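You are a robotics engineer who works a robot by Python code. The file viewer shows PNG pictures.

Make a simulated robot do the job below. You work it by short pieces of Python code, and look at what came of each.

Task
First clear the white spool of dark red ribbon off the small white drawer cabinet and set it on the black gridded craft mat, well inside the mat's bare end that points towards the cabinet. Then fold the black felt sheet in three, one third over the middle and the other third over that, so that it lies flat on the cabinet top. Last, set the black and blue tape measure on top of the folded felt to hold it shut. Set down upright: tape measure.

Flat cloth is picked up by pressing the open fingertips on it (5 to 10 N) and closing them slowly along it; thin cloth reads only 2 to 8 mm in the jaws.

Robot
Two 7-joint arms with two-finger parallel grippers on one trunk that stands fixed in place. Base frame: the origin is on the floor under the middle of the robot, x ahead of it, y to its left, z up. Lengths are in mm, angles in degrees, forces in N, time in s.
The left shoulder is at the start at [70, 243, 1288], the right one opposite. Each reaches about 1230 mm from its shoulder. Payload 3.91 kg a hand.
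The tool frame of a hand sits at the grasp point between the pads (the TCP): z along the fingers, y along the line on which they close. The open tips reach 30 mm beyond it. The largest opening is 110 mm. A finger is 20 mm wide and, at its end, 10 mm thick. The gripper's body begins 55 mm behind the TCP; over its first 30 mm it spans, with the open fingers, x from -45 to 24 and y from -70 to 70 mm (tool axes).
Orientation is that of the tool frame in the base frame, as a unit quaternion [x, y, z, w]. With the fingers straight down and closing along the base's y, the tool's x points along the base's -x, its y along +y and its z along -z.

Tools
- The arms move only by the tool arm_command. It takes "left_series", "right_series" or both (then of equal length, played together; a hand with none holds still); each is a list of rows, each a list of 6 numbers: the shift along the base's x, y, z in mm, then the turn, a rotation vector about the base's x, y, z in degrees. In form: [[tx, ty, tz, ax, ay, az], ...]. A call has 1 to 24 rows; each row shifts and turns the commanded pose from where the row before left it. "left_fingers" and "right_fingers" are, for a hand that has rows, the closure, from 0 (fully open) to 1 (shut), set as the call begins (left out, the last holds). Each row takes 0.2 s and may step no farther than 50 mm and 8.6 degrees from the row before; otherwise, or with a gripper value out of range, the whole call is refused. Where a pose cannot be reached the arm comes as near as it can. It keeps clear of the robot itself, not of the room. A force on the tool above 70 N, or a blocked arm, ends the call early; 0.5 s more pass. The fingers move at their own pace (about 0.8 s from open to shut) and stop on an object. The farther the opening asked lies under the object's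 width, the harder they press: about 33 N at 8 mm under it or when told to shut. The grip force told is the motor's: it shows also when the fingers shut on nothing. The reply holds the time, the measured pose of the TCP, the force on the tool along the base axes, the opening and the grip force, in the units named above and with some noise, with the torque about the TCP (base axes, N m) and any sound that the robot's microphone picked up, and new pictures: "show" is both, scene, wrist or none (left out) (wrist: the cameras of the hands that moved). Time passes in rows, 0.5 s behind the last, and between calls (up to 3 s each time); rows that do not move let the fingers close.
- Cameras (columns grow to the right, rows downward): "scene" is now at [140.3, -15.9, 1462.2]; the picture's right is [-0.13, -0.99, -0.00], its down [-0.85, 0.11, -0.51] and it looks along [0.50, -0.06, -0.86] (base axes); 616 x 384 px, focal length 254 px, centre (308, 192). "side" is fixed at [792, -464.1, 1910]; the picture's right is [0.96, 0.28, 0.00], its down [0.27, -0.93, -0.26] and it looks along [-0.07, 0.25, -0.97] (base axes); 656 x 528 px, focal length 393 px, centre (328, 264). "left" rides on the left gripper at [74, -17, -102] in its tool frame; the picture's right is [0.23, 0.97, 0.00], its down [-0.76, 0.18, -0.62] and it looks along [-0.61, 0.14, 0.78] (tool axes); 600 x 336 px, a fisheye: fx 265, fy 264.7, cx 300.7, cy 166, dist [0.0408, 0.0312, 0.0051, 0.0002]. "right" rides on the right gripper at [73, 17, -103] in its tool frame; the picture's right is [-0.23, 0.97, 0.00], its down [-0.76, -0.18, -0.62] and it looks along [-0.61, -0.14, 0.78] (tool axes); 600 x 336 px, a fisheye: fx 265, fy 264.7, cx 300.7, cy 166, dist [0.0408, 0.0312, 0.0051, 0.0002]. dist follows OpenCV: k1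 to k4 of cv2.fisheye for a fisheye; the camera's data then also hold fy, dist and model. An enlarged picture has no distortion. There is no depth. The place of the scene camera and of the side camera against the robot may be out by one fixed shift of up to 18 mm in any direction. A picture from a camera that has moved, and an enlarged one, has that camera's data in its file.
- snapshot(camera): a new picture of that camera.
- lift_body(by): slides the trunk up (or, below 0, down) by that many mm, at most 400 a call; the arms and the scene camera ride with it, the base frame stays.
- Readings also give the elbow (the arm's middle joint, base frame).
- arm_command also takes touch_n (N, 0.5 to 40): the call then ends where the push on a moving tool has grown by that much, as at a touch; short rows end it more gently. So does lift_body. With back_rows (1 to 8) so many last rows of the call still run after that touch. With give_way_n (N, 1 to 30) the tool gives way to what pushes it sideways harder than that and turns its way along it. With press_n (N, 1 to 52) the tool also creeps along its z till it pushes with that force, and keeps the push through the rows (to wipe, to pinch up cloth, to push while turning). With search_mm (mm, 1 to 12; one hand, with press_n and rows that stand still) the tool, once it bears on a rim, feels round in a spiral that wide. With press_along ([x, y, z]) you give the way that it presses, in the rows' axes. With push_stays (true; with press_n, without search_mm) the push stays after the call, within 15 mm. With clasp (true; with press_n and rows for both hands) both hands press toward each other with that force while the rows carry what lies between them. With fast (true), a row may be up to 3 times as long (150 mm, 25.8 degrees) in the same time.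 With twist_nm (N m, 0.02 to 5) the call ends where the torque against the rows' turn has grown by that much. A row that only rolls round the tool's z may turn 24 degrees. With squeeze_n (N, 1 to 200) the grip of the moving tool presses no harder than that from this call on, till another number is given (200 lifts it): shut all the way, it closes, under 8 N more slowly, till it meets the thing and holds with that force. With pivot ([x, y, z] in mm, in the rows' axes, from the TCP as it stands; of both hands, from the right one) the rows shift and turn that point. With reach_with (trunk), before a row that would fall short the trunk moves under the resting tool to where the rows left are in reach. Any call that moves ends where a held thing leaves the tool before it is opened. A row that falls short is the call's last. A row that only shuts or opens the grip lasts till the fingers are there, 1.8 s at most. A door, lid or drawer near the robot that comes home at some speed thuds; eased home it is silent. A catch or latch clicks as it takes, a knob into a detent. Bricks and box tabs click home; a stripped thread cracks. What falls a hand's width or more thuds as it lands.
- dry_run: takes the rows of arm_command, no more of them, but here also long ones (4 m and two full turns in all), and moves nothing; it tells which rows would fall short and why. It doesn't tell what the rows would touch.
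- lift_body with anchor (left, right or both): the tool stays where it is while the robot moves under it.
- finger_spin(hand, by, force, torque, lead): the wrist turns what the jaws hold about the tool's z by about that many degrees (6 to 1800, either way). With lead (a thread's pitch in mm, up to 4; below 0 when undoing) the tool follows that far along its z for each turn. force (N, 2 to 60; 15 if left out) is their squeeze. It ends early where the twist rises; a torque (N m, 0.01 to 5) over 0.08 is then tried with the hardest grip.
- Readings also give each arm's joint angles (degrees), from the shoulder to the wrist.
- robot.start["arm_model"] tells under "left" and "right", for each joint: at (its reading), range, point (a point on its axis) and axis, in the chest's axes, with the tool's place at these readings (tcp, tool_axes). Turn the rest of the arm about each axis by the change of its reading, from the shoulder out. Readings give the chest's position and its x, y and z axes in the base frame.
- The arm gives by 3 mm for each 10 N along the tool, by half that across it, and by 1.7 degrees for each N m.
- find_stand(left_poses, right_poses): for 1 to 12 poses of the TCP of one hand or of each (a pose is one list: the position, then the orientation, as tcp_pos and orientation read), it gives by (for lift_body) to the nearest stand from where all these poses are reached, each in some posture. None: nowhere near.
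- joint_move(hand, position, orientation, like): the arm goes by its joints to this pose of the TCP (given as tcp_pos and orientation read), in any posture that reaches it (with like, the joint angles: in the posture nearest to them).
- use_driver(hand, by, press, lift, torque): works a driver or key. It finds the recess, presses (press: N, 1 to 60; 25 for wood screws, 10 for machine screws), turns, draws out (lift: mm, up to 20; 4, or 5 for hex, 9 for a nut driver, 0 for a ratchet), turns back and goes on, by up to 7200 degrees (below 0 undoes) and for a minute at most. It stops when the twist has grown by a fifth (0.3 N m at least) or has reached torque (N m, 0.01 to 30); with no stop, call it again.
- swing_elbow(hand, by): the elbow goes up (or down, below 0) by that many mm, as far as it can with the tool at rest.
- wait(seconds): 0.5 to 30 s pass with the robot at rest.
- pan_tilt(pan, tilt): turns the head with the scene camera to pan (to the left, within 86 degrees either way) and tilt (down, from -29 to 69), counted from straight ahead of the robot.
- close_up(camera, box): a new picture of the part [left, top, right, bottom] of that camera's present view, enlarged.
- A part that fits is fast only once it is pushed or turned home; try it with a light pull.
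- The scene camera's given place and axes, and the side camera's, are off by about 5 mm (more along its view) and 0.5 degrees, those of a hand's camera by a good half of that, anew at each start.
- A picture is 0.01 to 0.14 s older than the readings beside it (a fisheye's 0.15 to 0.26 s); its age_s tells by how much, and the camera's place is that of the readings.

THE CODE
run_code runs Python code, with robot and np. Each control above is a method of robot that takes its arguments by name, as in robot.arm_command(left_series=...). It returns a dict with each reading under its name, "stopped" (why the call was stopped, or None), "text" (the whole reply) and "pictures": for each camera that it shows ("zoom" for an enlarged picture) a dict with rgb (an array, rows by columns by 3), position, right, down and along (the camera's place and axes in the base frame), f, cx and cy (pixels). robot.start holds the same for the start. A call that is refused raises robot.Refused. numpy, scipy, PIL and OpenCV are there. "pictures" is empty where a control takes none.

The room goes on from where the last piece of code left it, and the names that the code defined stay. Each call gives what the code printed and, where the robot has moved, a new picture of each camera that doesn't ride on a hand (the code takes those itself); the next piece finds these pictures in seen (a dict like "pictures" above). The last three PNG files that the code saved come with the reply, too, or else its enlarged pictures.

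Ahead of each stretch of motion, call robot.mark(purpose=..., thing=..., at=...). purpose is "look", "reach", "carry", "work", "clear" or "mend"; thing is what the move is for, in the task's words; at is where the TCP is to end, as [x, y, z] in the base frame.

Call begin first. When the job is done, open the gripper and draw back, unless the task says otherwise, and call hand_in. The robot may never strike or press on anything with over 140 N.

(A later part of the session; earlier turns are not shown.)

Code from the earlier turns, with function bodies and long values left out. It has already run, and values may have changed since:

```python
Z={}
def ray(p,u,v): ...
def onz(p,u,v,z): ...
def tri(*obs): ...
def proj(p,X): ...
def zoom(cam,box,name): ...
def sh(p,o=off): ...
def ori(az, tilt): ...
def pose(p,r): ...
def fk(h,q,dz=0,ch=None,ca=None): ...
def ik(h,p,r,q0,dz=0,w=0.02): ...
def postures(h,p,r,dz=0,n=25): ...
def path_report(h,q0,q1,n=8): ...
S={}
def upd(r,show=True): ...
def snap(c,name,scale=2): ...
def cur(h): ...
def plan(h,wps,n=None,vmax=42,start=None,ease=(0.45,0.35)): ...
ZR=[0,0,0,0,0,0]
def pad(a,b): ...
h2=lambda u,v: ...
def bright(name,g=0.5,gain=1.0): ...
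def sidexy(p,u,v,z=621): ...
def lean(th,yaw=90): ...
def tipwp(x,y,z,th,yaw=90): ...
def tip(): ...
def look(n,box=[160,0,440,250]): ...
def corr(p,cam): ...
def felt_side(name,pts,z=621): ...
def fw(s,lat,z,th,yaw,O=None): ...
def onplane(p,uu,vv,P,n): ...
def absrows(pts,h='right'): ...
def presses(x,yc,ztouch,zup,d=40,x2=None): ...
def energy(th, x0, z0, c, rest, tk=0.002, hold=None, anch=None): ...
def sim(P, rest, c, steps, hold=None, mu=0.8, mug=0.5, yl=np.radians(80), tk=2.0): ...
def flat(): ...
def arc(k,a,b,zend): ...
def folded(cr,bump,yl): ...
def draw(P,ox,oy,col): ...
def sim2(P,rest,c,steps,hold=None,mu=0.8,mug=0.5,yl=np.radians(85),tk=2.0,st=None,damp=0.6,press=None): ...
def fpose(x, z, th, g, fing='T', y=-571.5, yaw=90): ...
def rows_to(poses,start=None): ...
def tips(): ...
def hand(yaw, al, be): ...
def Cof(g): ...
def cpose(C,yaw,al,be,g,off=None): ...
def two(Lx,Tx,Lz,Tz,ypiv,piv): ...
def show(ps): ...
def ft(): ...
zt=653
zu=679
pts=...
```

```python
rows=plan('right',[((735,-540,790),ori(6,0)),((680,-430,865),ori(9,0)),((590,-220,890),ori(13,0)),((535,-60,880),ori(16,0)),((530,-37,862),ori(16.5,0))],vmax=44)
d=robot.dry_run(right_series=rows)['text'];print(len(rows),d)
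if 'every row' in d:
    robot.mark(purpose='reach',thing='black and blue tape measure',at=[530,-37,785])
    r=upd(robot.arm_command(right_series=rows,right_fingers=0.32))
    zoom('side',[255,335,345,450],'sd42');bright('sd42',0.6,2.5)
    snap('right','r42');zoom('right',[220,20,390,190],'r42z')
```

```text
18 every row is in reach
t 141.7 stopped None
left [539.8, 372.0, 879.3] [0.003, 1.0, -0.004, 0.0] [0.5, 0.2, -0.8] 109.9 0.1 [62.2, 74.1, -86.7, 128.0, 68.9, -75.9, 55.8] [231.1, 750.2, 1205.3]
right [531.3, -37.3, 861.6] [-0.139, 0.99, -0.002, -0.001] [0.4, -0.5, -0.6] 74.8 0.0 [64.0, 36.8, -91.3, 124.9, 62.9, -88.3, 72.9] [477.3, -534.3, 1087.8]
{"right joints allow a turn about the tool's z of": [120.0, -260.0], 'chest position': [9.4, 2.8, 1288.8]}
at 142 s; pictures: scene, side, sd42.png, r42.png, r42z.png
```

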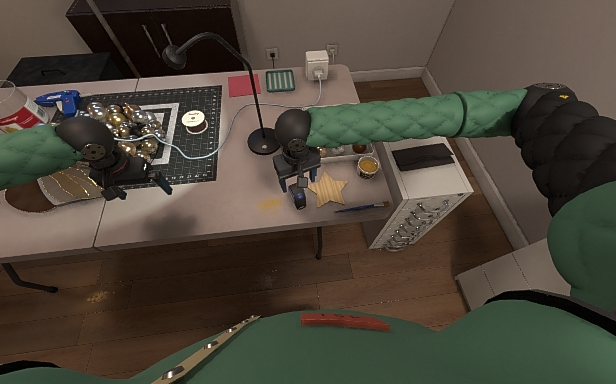

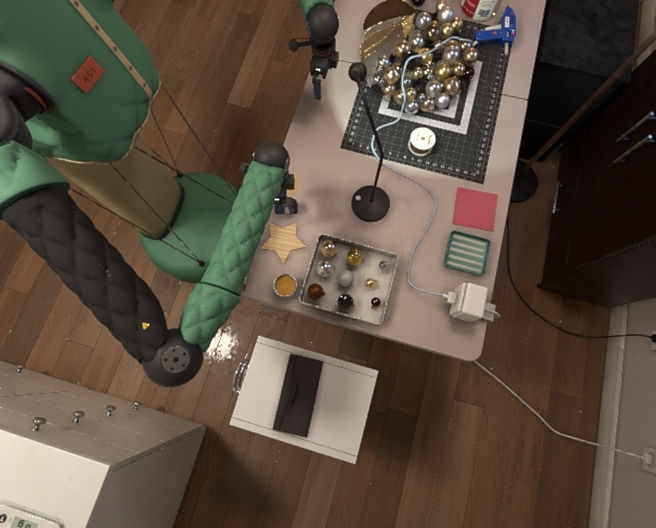

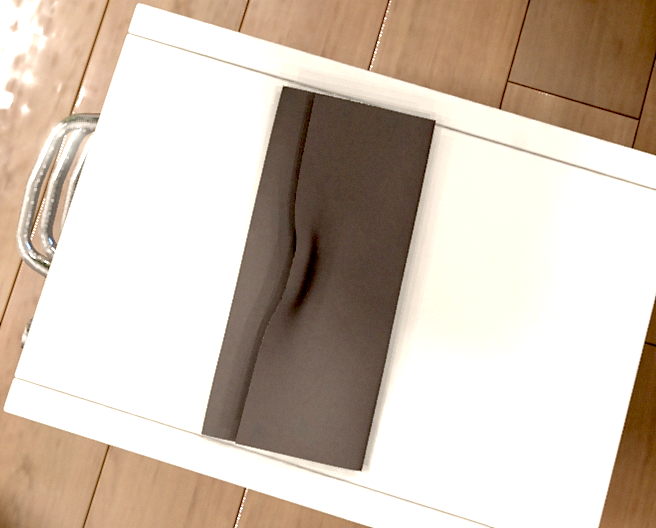

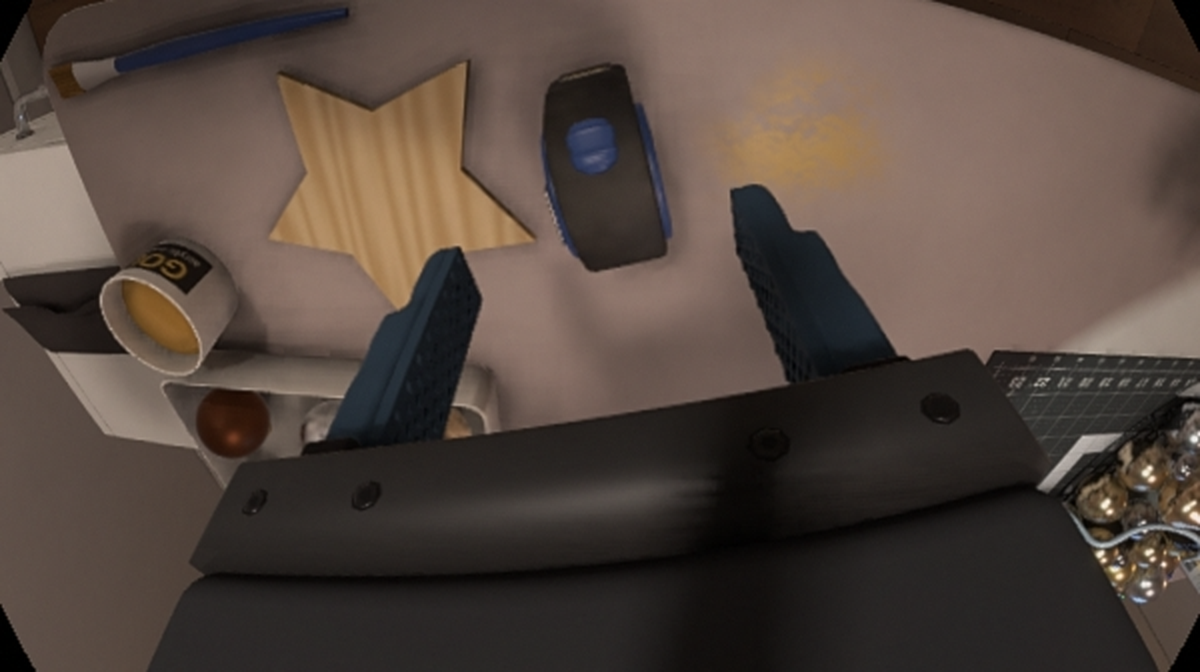

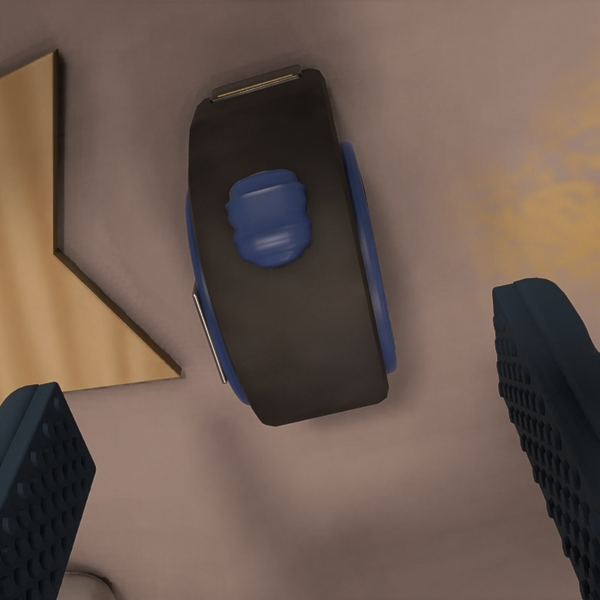

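```python
tz=Z['r42z'];stc=sh(Z['side_tape'],np.array([1.9,-6,-10.5]))
print('button',tri((tz,268,215),(stc,125,215)),tri((tz,268,215),(Z['l_tape'],132,355)))
print('clip',tri((tz,195,295),(stc,186,312)),tri((tz,224,381),(stc,300,309)))
print('foot',[onz(tz,*q,745).round(1) for q in[(197,108),(318,68)]],'far top',[onz(tz,*q,795).round(1) for q in[(265,424),(386,402)]])
print('side',[onz(stc,*q,z).round(1) for q,z in[((78,280),778),((454,300),778),((100,415),741),((450,410),741),((265,127),800),((265,278),806)]])
print(felt_side('sd42',[(283,86),(202,434)],627),felt_side('sd42',[(436,121),(362,470)],630),felt_side('sd42',[(314,94),(236,442),(292,272),(309,270)],642))
```

```text
button (array([511.6, -41.8, 795.7]), [0.3, 0.3]) (array([511.7, -41.5, 795.2]), [0.2, 0.2])
clip (array([529. , -57.2, 796. ]), [0.7, 0.7]) (array([549.5, -50.9, 796.4]), [0.7, 0.7])
foot [array([503.5, -60.1, 745. ]), array([493.4, -31.2, 745. ])] far top [array([561.9, -40.4, 795. ]), array([554.3, -12. , 795. ])]
side [array([502.4, -50.5, 778. ]), array([573. , -34.6, 778. ]), array([505.8, -62.8, 741. ]), array([571.8, -42.8, 741. ]), array([532.5, -19.3, 800. ]), array([543.2, -51. , 806. ])]
[array([ 666.4, -458.4]), array([ 681.9, -685.5])] [array([ 774. , -451.9]), array([ 789.1, -677.1])] [array([ 689.7, -457.8]), array([ 705.9, -681.5]), array([ 709.5, -571.6]), array([ 720. , -567.3])]
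at 142 s; pictures: none, as the robot has not moved
```

```python
r=upd(robot.arm_command(right_series=plan('right',[((533,-36.5,830),ori(17,0)),((533,-36.5,783),ori(17,0))],n=5)),False);print(S['right_tcp_pos'],S['right_force'],r['stopped'])
r=upd(robot.arm_command(right_series=[ZR]*2,right_fingers=0.8,squeeze_n=25))
snap('right','r43')
```

```text
[530.4, -35.6, 784.7] [0.3, 0.1, 1.9] None
t 145.5 stopped None
left [539.7, 372.1, 879.3] [0.003, 1.0, -0.004, 0.0] [-0.2, -0.1, 0.6] 109.9 0.0 [62.2, 74.1, -86.7, 128.0, 68.9, -75.9, 55.8] [231.1, 750.2, 1205.3]
right [530.7, -36.0, 784.7] [-0.149, 0.989, 0.002, 0.0] [0.8, 1.0, 0.5] 31.9 23.6 [59.7, 36.2, -94.4, 119.9, 57.0, -83.1, 69.5] [461.4, -533.5, 1055.3]
{"right joints allow a turn about the tool's z of": [140.0, -260.0], 'chest position': [9.2, 2.8, 1288.6]}
at 146 s; pictures: scene, side, r43.png
```

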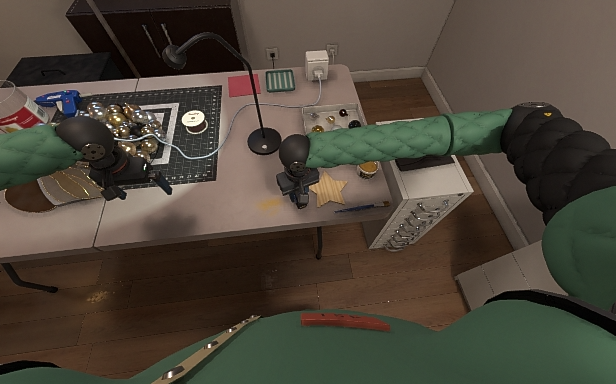

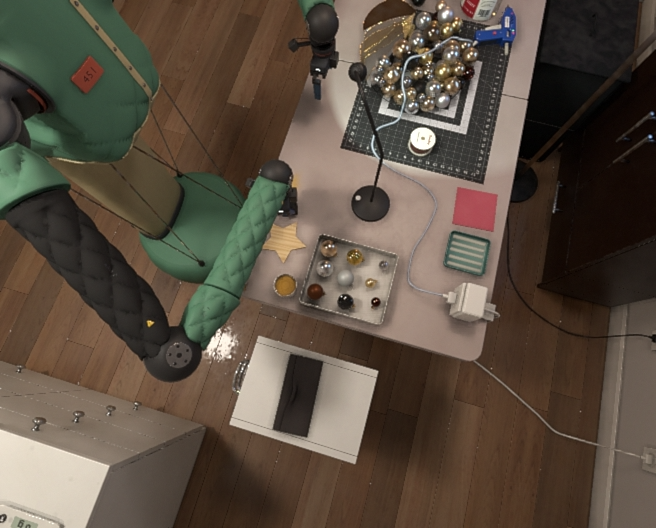

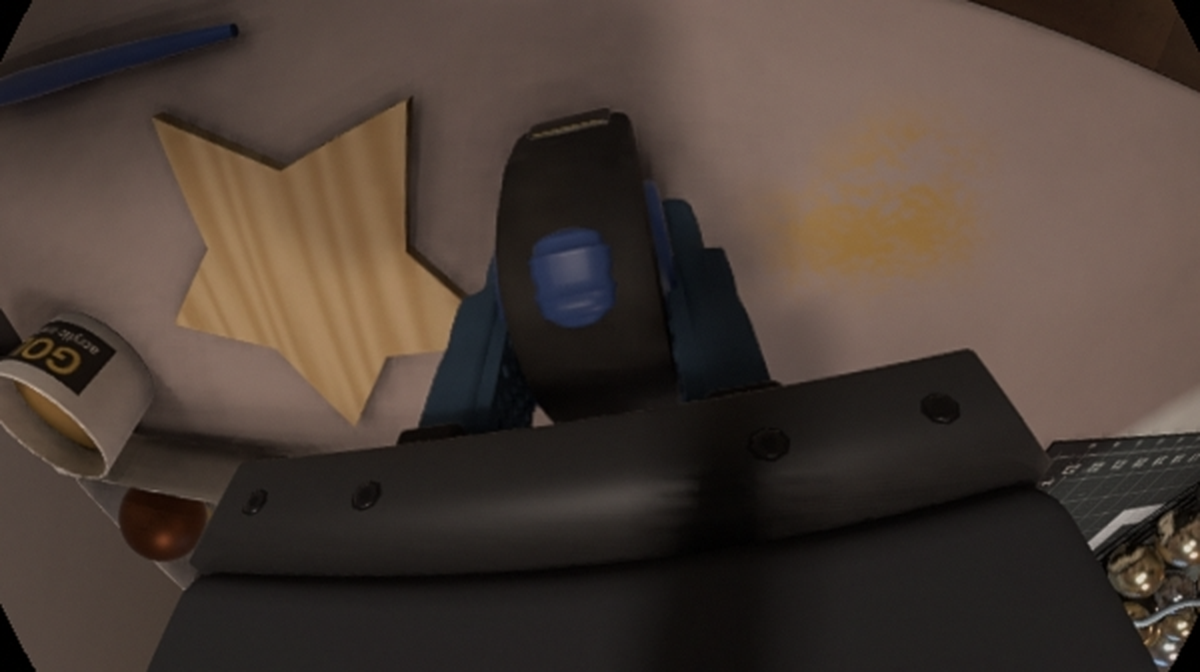

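```python
rows=plan('right',[((532,-38,840),ori(17,0)),((550,-110,885),ori(28,0)),((620,-320,885),ori(58,0)),((695,-510,820),ori(85,0)),((722,-568,750),ori(94,0)),((722,-569,716),ori(94,0))],vmax=42)
d=robot.dry_run(right_series=rows)['text'];print(len(rows),d)
if 'every row' in d:
    robot.mark(purpose='carry',thing='black and blue tape measure',at=[716,-569,668])
    r=upd(robot.arm_command(right_series=rows))
    look('44')
```

```text
22 every row is in reach
t 151.1 stopped None
left [538.3, 371.9, 879.0] [0.003, 1.0, -0.004, 0.0] [-0.4, -0.3, 0.4] 109.9 0.0 [62.2, 74.2, -86.7, 127.9, 69.1, -75.8, 55.6] [233.3, 752.7, 1206.6]
right [723.9, -569.3, 714.9] [0.732, -0.681, 0.0, 0.0] [0.8, -0.6, -2.3] 31.9 23.7 [64.8, 64.0, -97.0, 85.1, 80.3, -59.5, -69.7] [312.3, -710.4, 1169.3]
{"right joints allow a turn about the tool's z of": [240.0, -100.0], 'chest position': [9.7, -0.8, 1287.1]}
at 151 s; pictures: scene, side, sc44.png, sd44.png, r44.png
```

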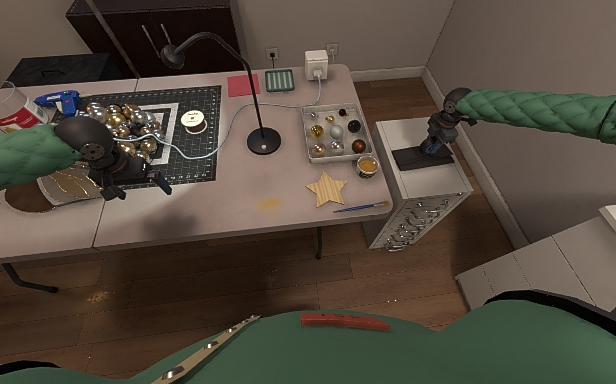

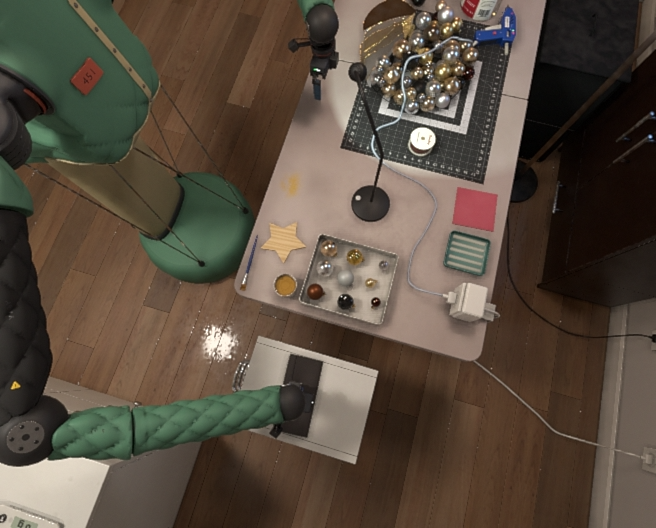

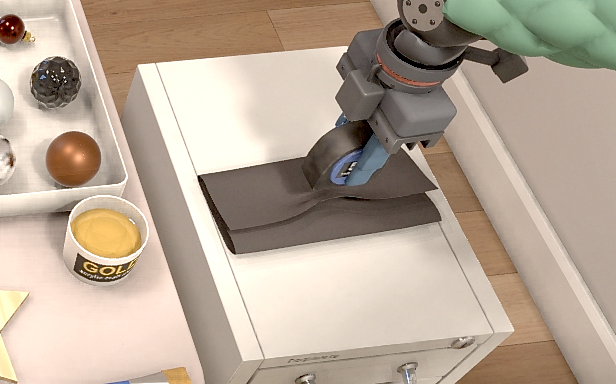

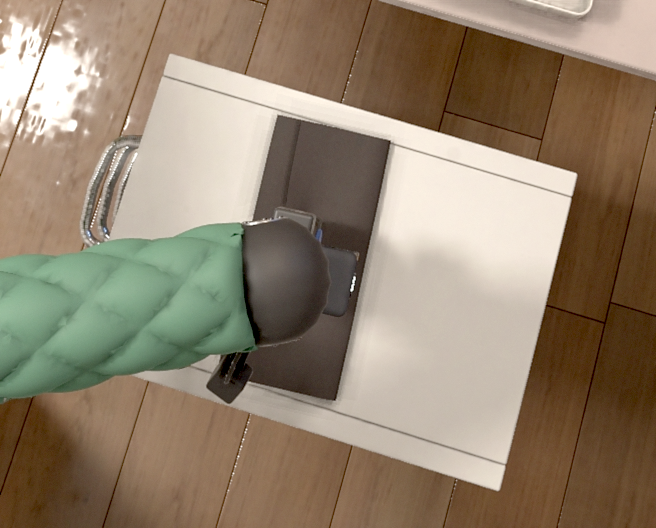

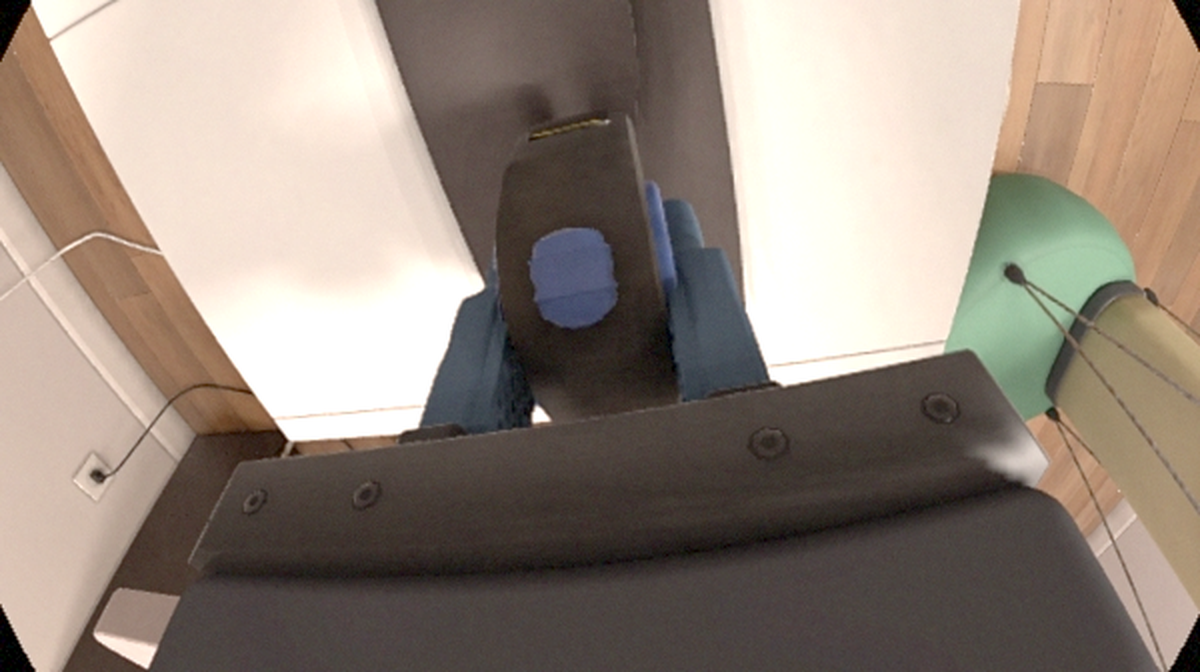

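```python
r=upd(robot.arm_command(right_series=[[-3,0,-5,0,0,0],[-2,0,-7,0,0,0],[-1,0,-8,0,0,0],[-1.5,0,-8,0,0,0],[-1,0,-7,0,0,0]]),False);print(S['right_tcp_pos'],S['right_force'])
r=upd(robot.arm_command(right_series=[[0,0,-3,0,0,0]]*2+[[0,0,-2,0,0,0]]*5,touch_n=3.5))
look('45')
```

```text
[714.2, -569.8, 678.9] [0.5, -0.6, -2.3]
t 154.6 stopped stopped in row 7 (right hand): the force on the tool changed by as much as was asked; the commanded pose now lies on the row's line, as far along as the tool got
left [538.5, 371.9, 879.1] [0.003, 1.0, -0.004, 0.0] [-0.3, 0.1, 1.3] 109.9 0.0 [62.2, 74.2, -86.6, 127.9, 69.1, -75.8, 55.6] [233.3, 752.7, 1206.6]
right [716.5, -569.4, 668.3] [0.732, -0.681, -0.001, 0.0] [-0.1, 0.2, -2.0] 31.9 23.4 [61.2, 62.1, -96.9, 82.1, 79.5, -56.1, -70.0] [318.3, -703.8, 1145.5]
{"right joints allow a turn about the tool's z of": [240.0, -100.0], 'chest position': [9.8, -0.7, 1287.1], 'stopped in row 7 (right hand)': "the force on the tool changed by as much as was asked; the commanded pose now lies on the row's line, as far along as the tool got"}
at 155 s; pictures: scene, side, sc45.png, sd45.png, r45.png
```

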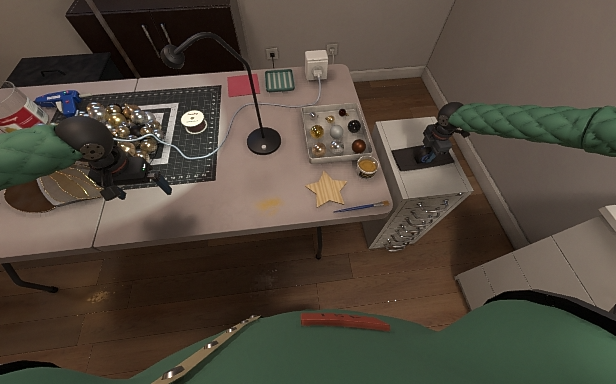

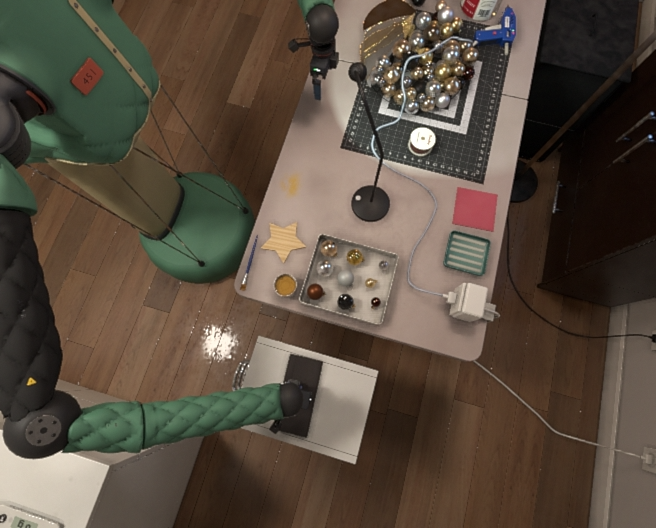

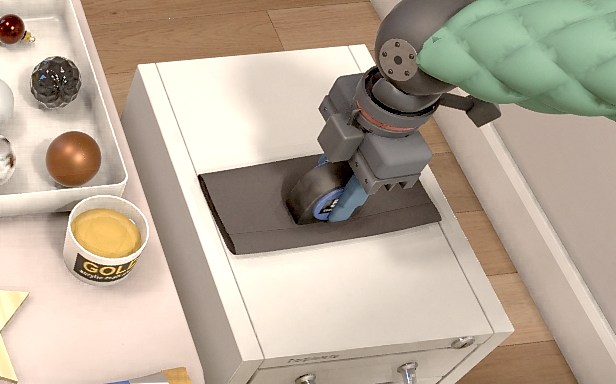

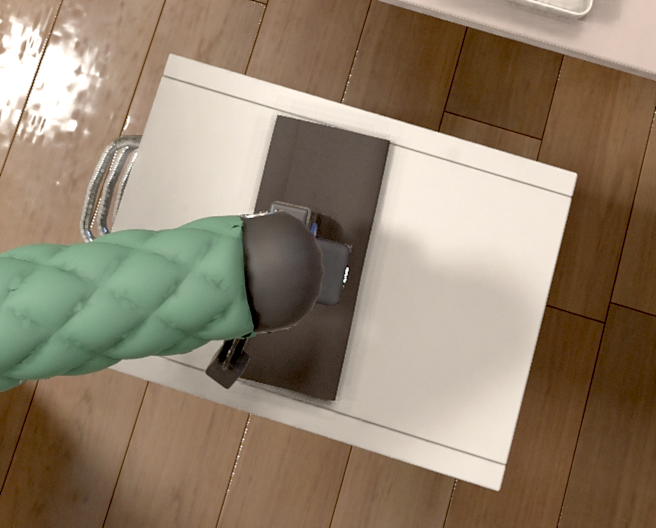

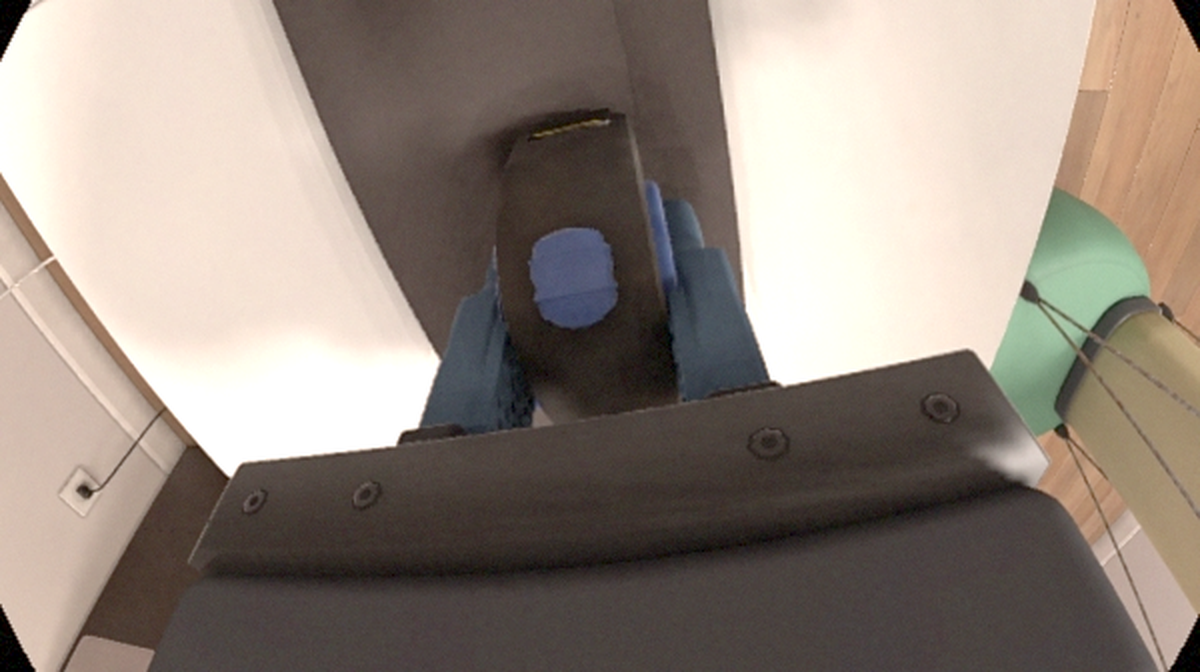

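```python
robot.mark(purpose='clear',thing='black and blue tape measure',at=[600,-590,850])
r=upd(robot.arm_command(right_series=[[0,0,-0.8,0,0,0],ZR],right_fingers=0.45))
snap('right','r46')
```

```text
t 155.9 stopped None
left [538.3, 372.1, 879.1] [0.003, 1.0, -0.004, 0.0] [0.0, -0.2, 0.5] 109.9 0.0 [62.2, 74.2, -86.7, 127.9, 69.1, -75.8, 55.6] [232.3, 753.4, 1204.8]
right [715.6, -569.1, 665.4] [0.732, -0.681, -0.001, 0.0] [-0.7, 1.2, -0.7] 61.0 0.1 [61.1, 62.0, -96.9, 81.9, 79.6, -56.0, -70.2] [319.1, -699.9, 1146.0]
{"right joints allow a turn about the tool's z of": [240.0, -100.0], 'chest position': [9.5, -0.5, 1287.2]}
at 156 s; pictures: scene, side, r46.png
```

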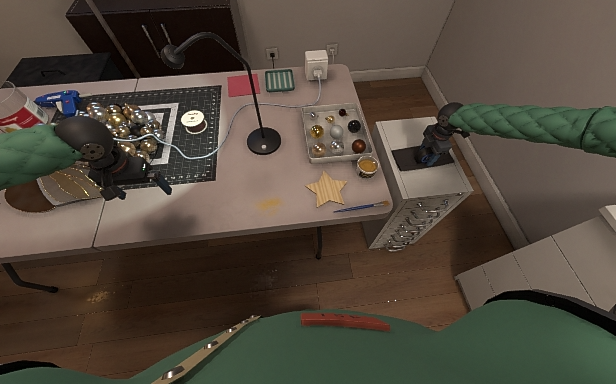

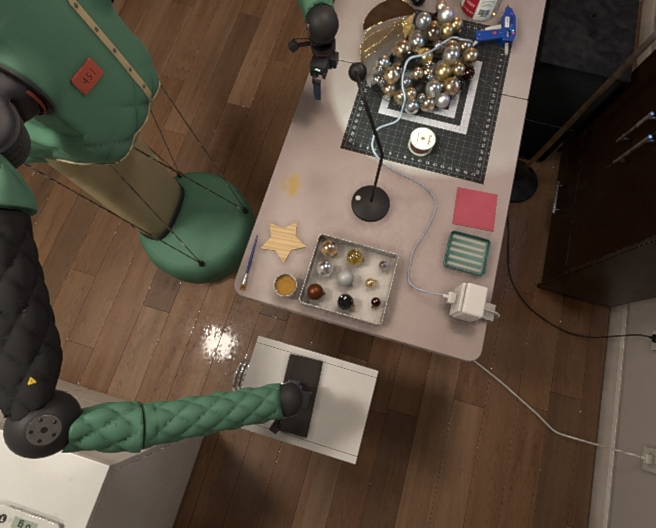

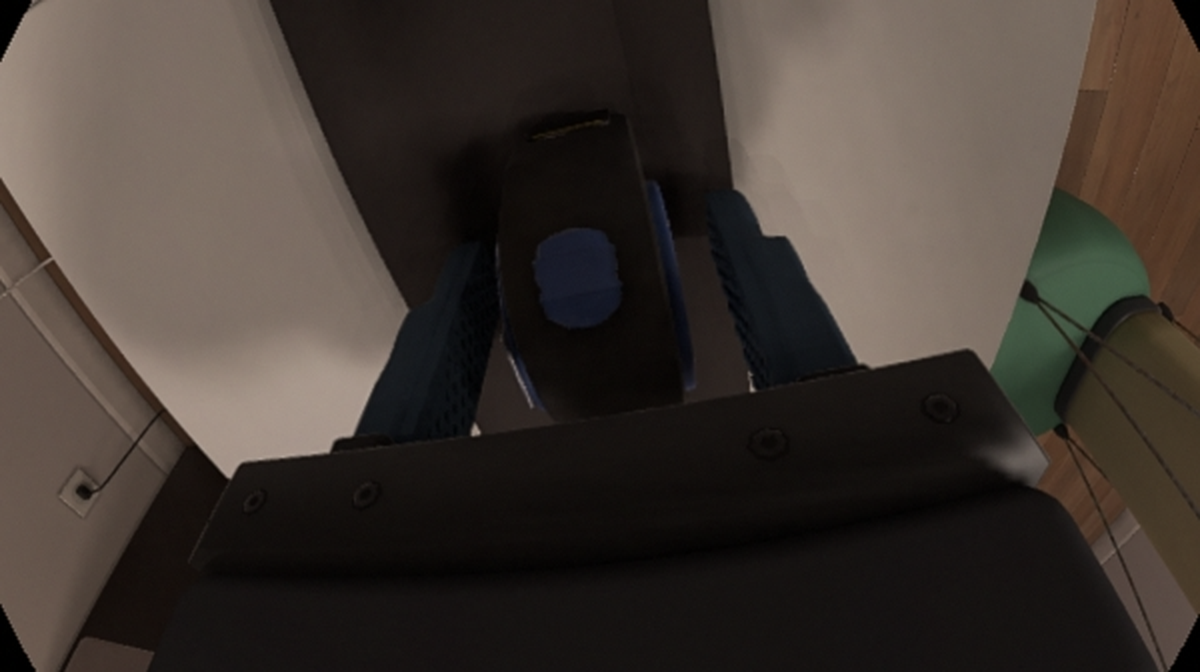

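```python
Yq=cur('right')[1]
rows=plan('right',[((715.5,-569,735),Yq),((690,-575,800),Yq),((590,-590,860),Yq)],vmax=38)
r=upd(robot.arm_command(right_series=rows))
zoom('scene',[380,125,465,180],'fin1');bright('fin1',0.6,2.2)
zoom('side',[250,335,350,450],'fin2');bright('fin2',0.6,2.0)
zoom('side',[225,0,545,370],'fin3')
```

```text
t 158.1 stopped None
left [538.2, 371.7, 879.3] [0.004, 1.0, -0.003, 0.0] [0.1, -0.3, 0.1] 109.9 0.1 [62.1, 74.0, -86.7, 127.7, 69.1, -75.8, 55.5] [232.8, 753.7, 1205.2]
right [592.0, -590.9, 861.7] [0.732, -0.681, -0.001, 0.0] [-0.5, 0.3, 0.6] 61.0 0.1 [67.3, 83.3, -91.7, 109.2, 78.8, -67.8, -65.9] [162.0, -774.4, 1250.0]
{"right joints allow a turn about the tool's z of": [230.0, -100.0], 'chest position': [6.3, -1.0, 1287.2]}
at 158 s; pictures: scene, side, fin1.png, fin2.png, fin3.png
```

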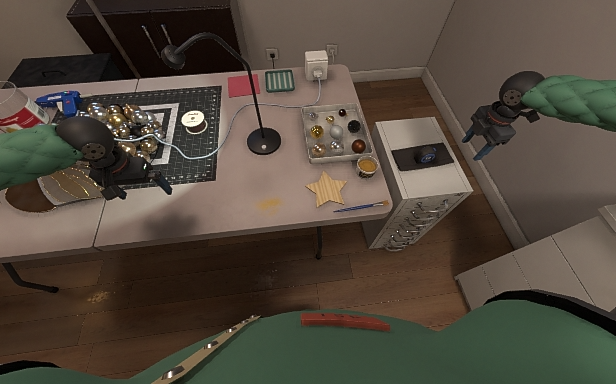

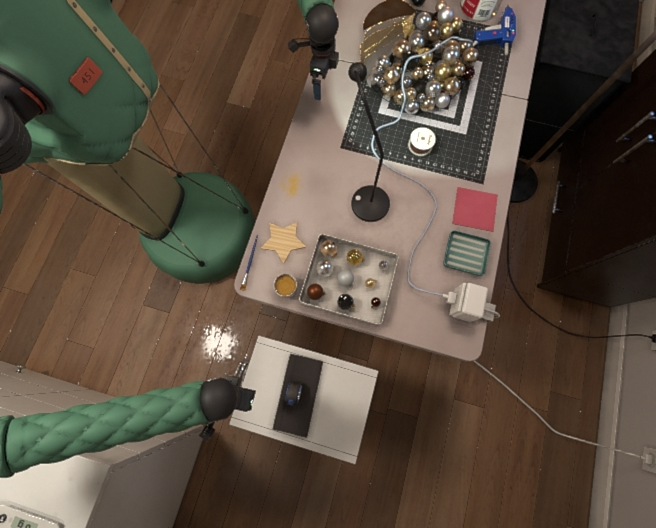

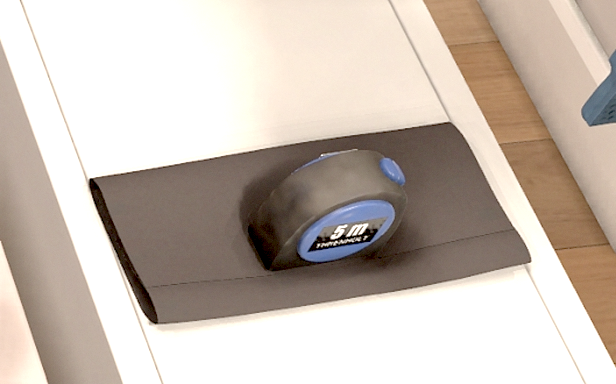

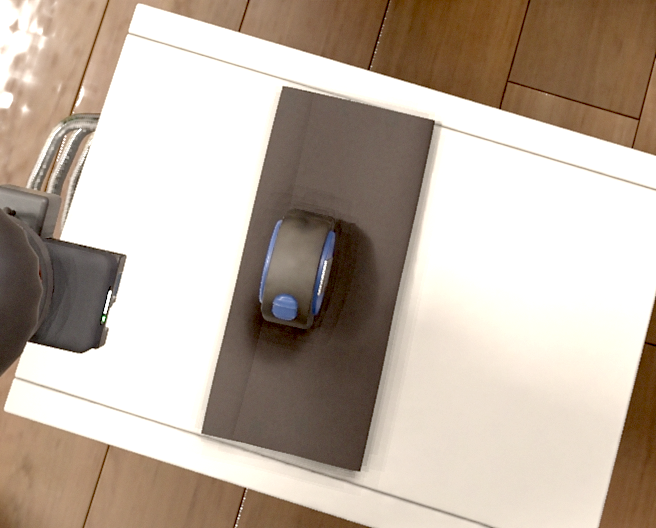

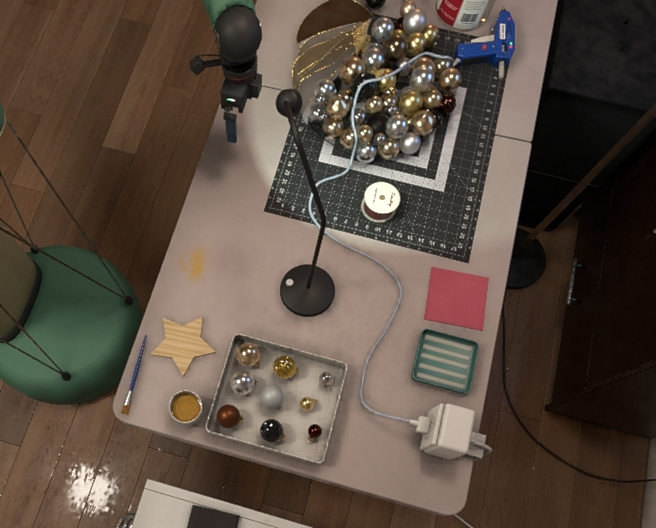

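```python
a0=Z['fin2']['rgb'].astype(float)
r=upd(robot.wait(seconds=2),False)
p=zoom('side',[250,335,350,450],'fin4');bright('fin4',0.6,2.0)
print('diff',np.abs(p['rgb'].astype(float)-a0)[200:340,250:345].mean())
c=felt_side('fin4',[(283,86),(202,433),(434,121),(360,471),(313,94),(233,441)],628);print(c,np.linalg.norm(c[0]-c[2]),np.linalg.norm(c[0]-c[1]),np.linalg.norm(c[0]-c[4]))
```

```text
diff 0.8991478696741855
[array([ 666.5, -458.4]), array([ 681.8, -684.8]), array([ 772.7, -452.3]), array([ 788. , -678.3]), array([ 687.9, -457.9]), array([ 702.8, -683.8])] 106.37504406579585 226.9163942953439 21.405840324546922
at 160 s; pictures: scene, side, fin4.png
```

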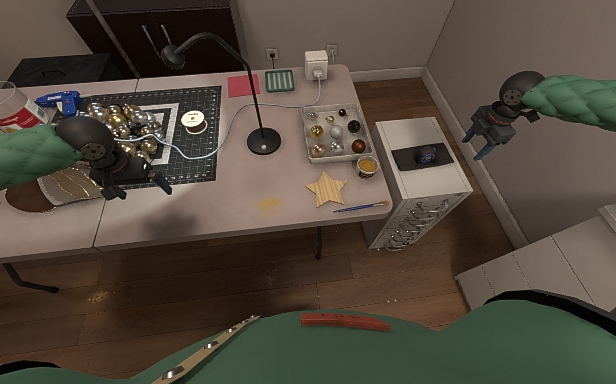

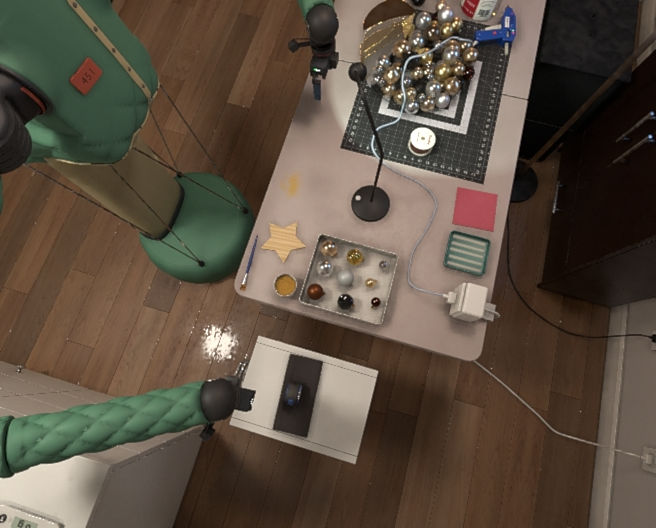

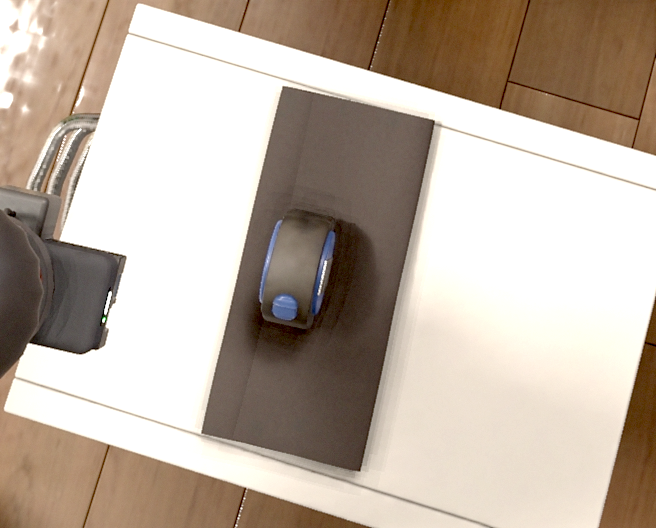

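Request:
hand_in()

```text
Handed in.
```

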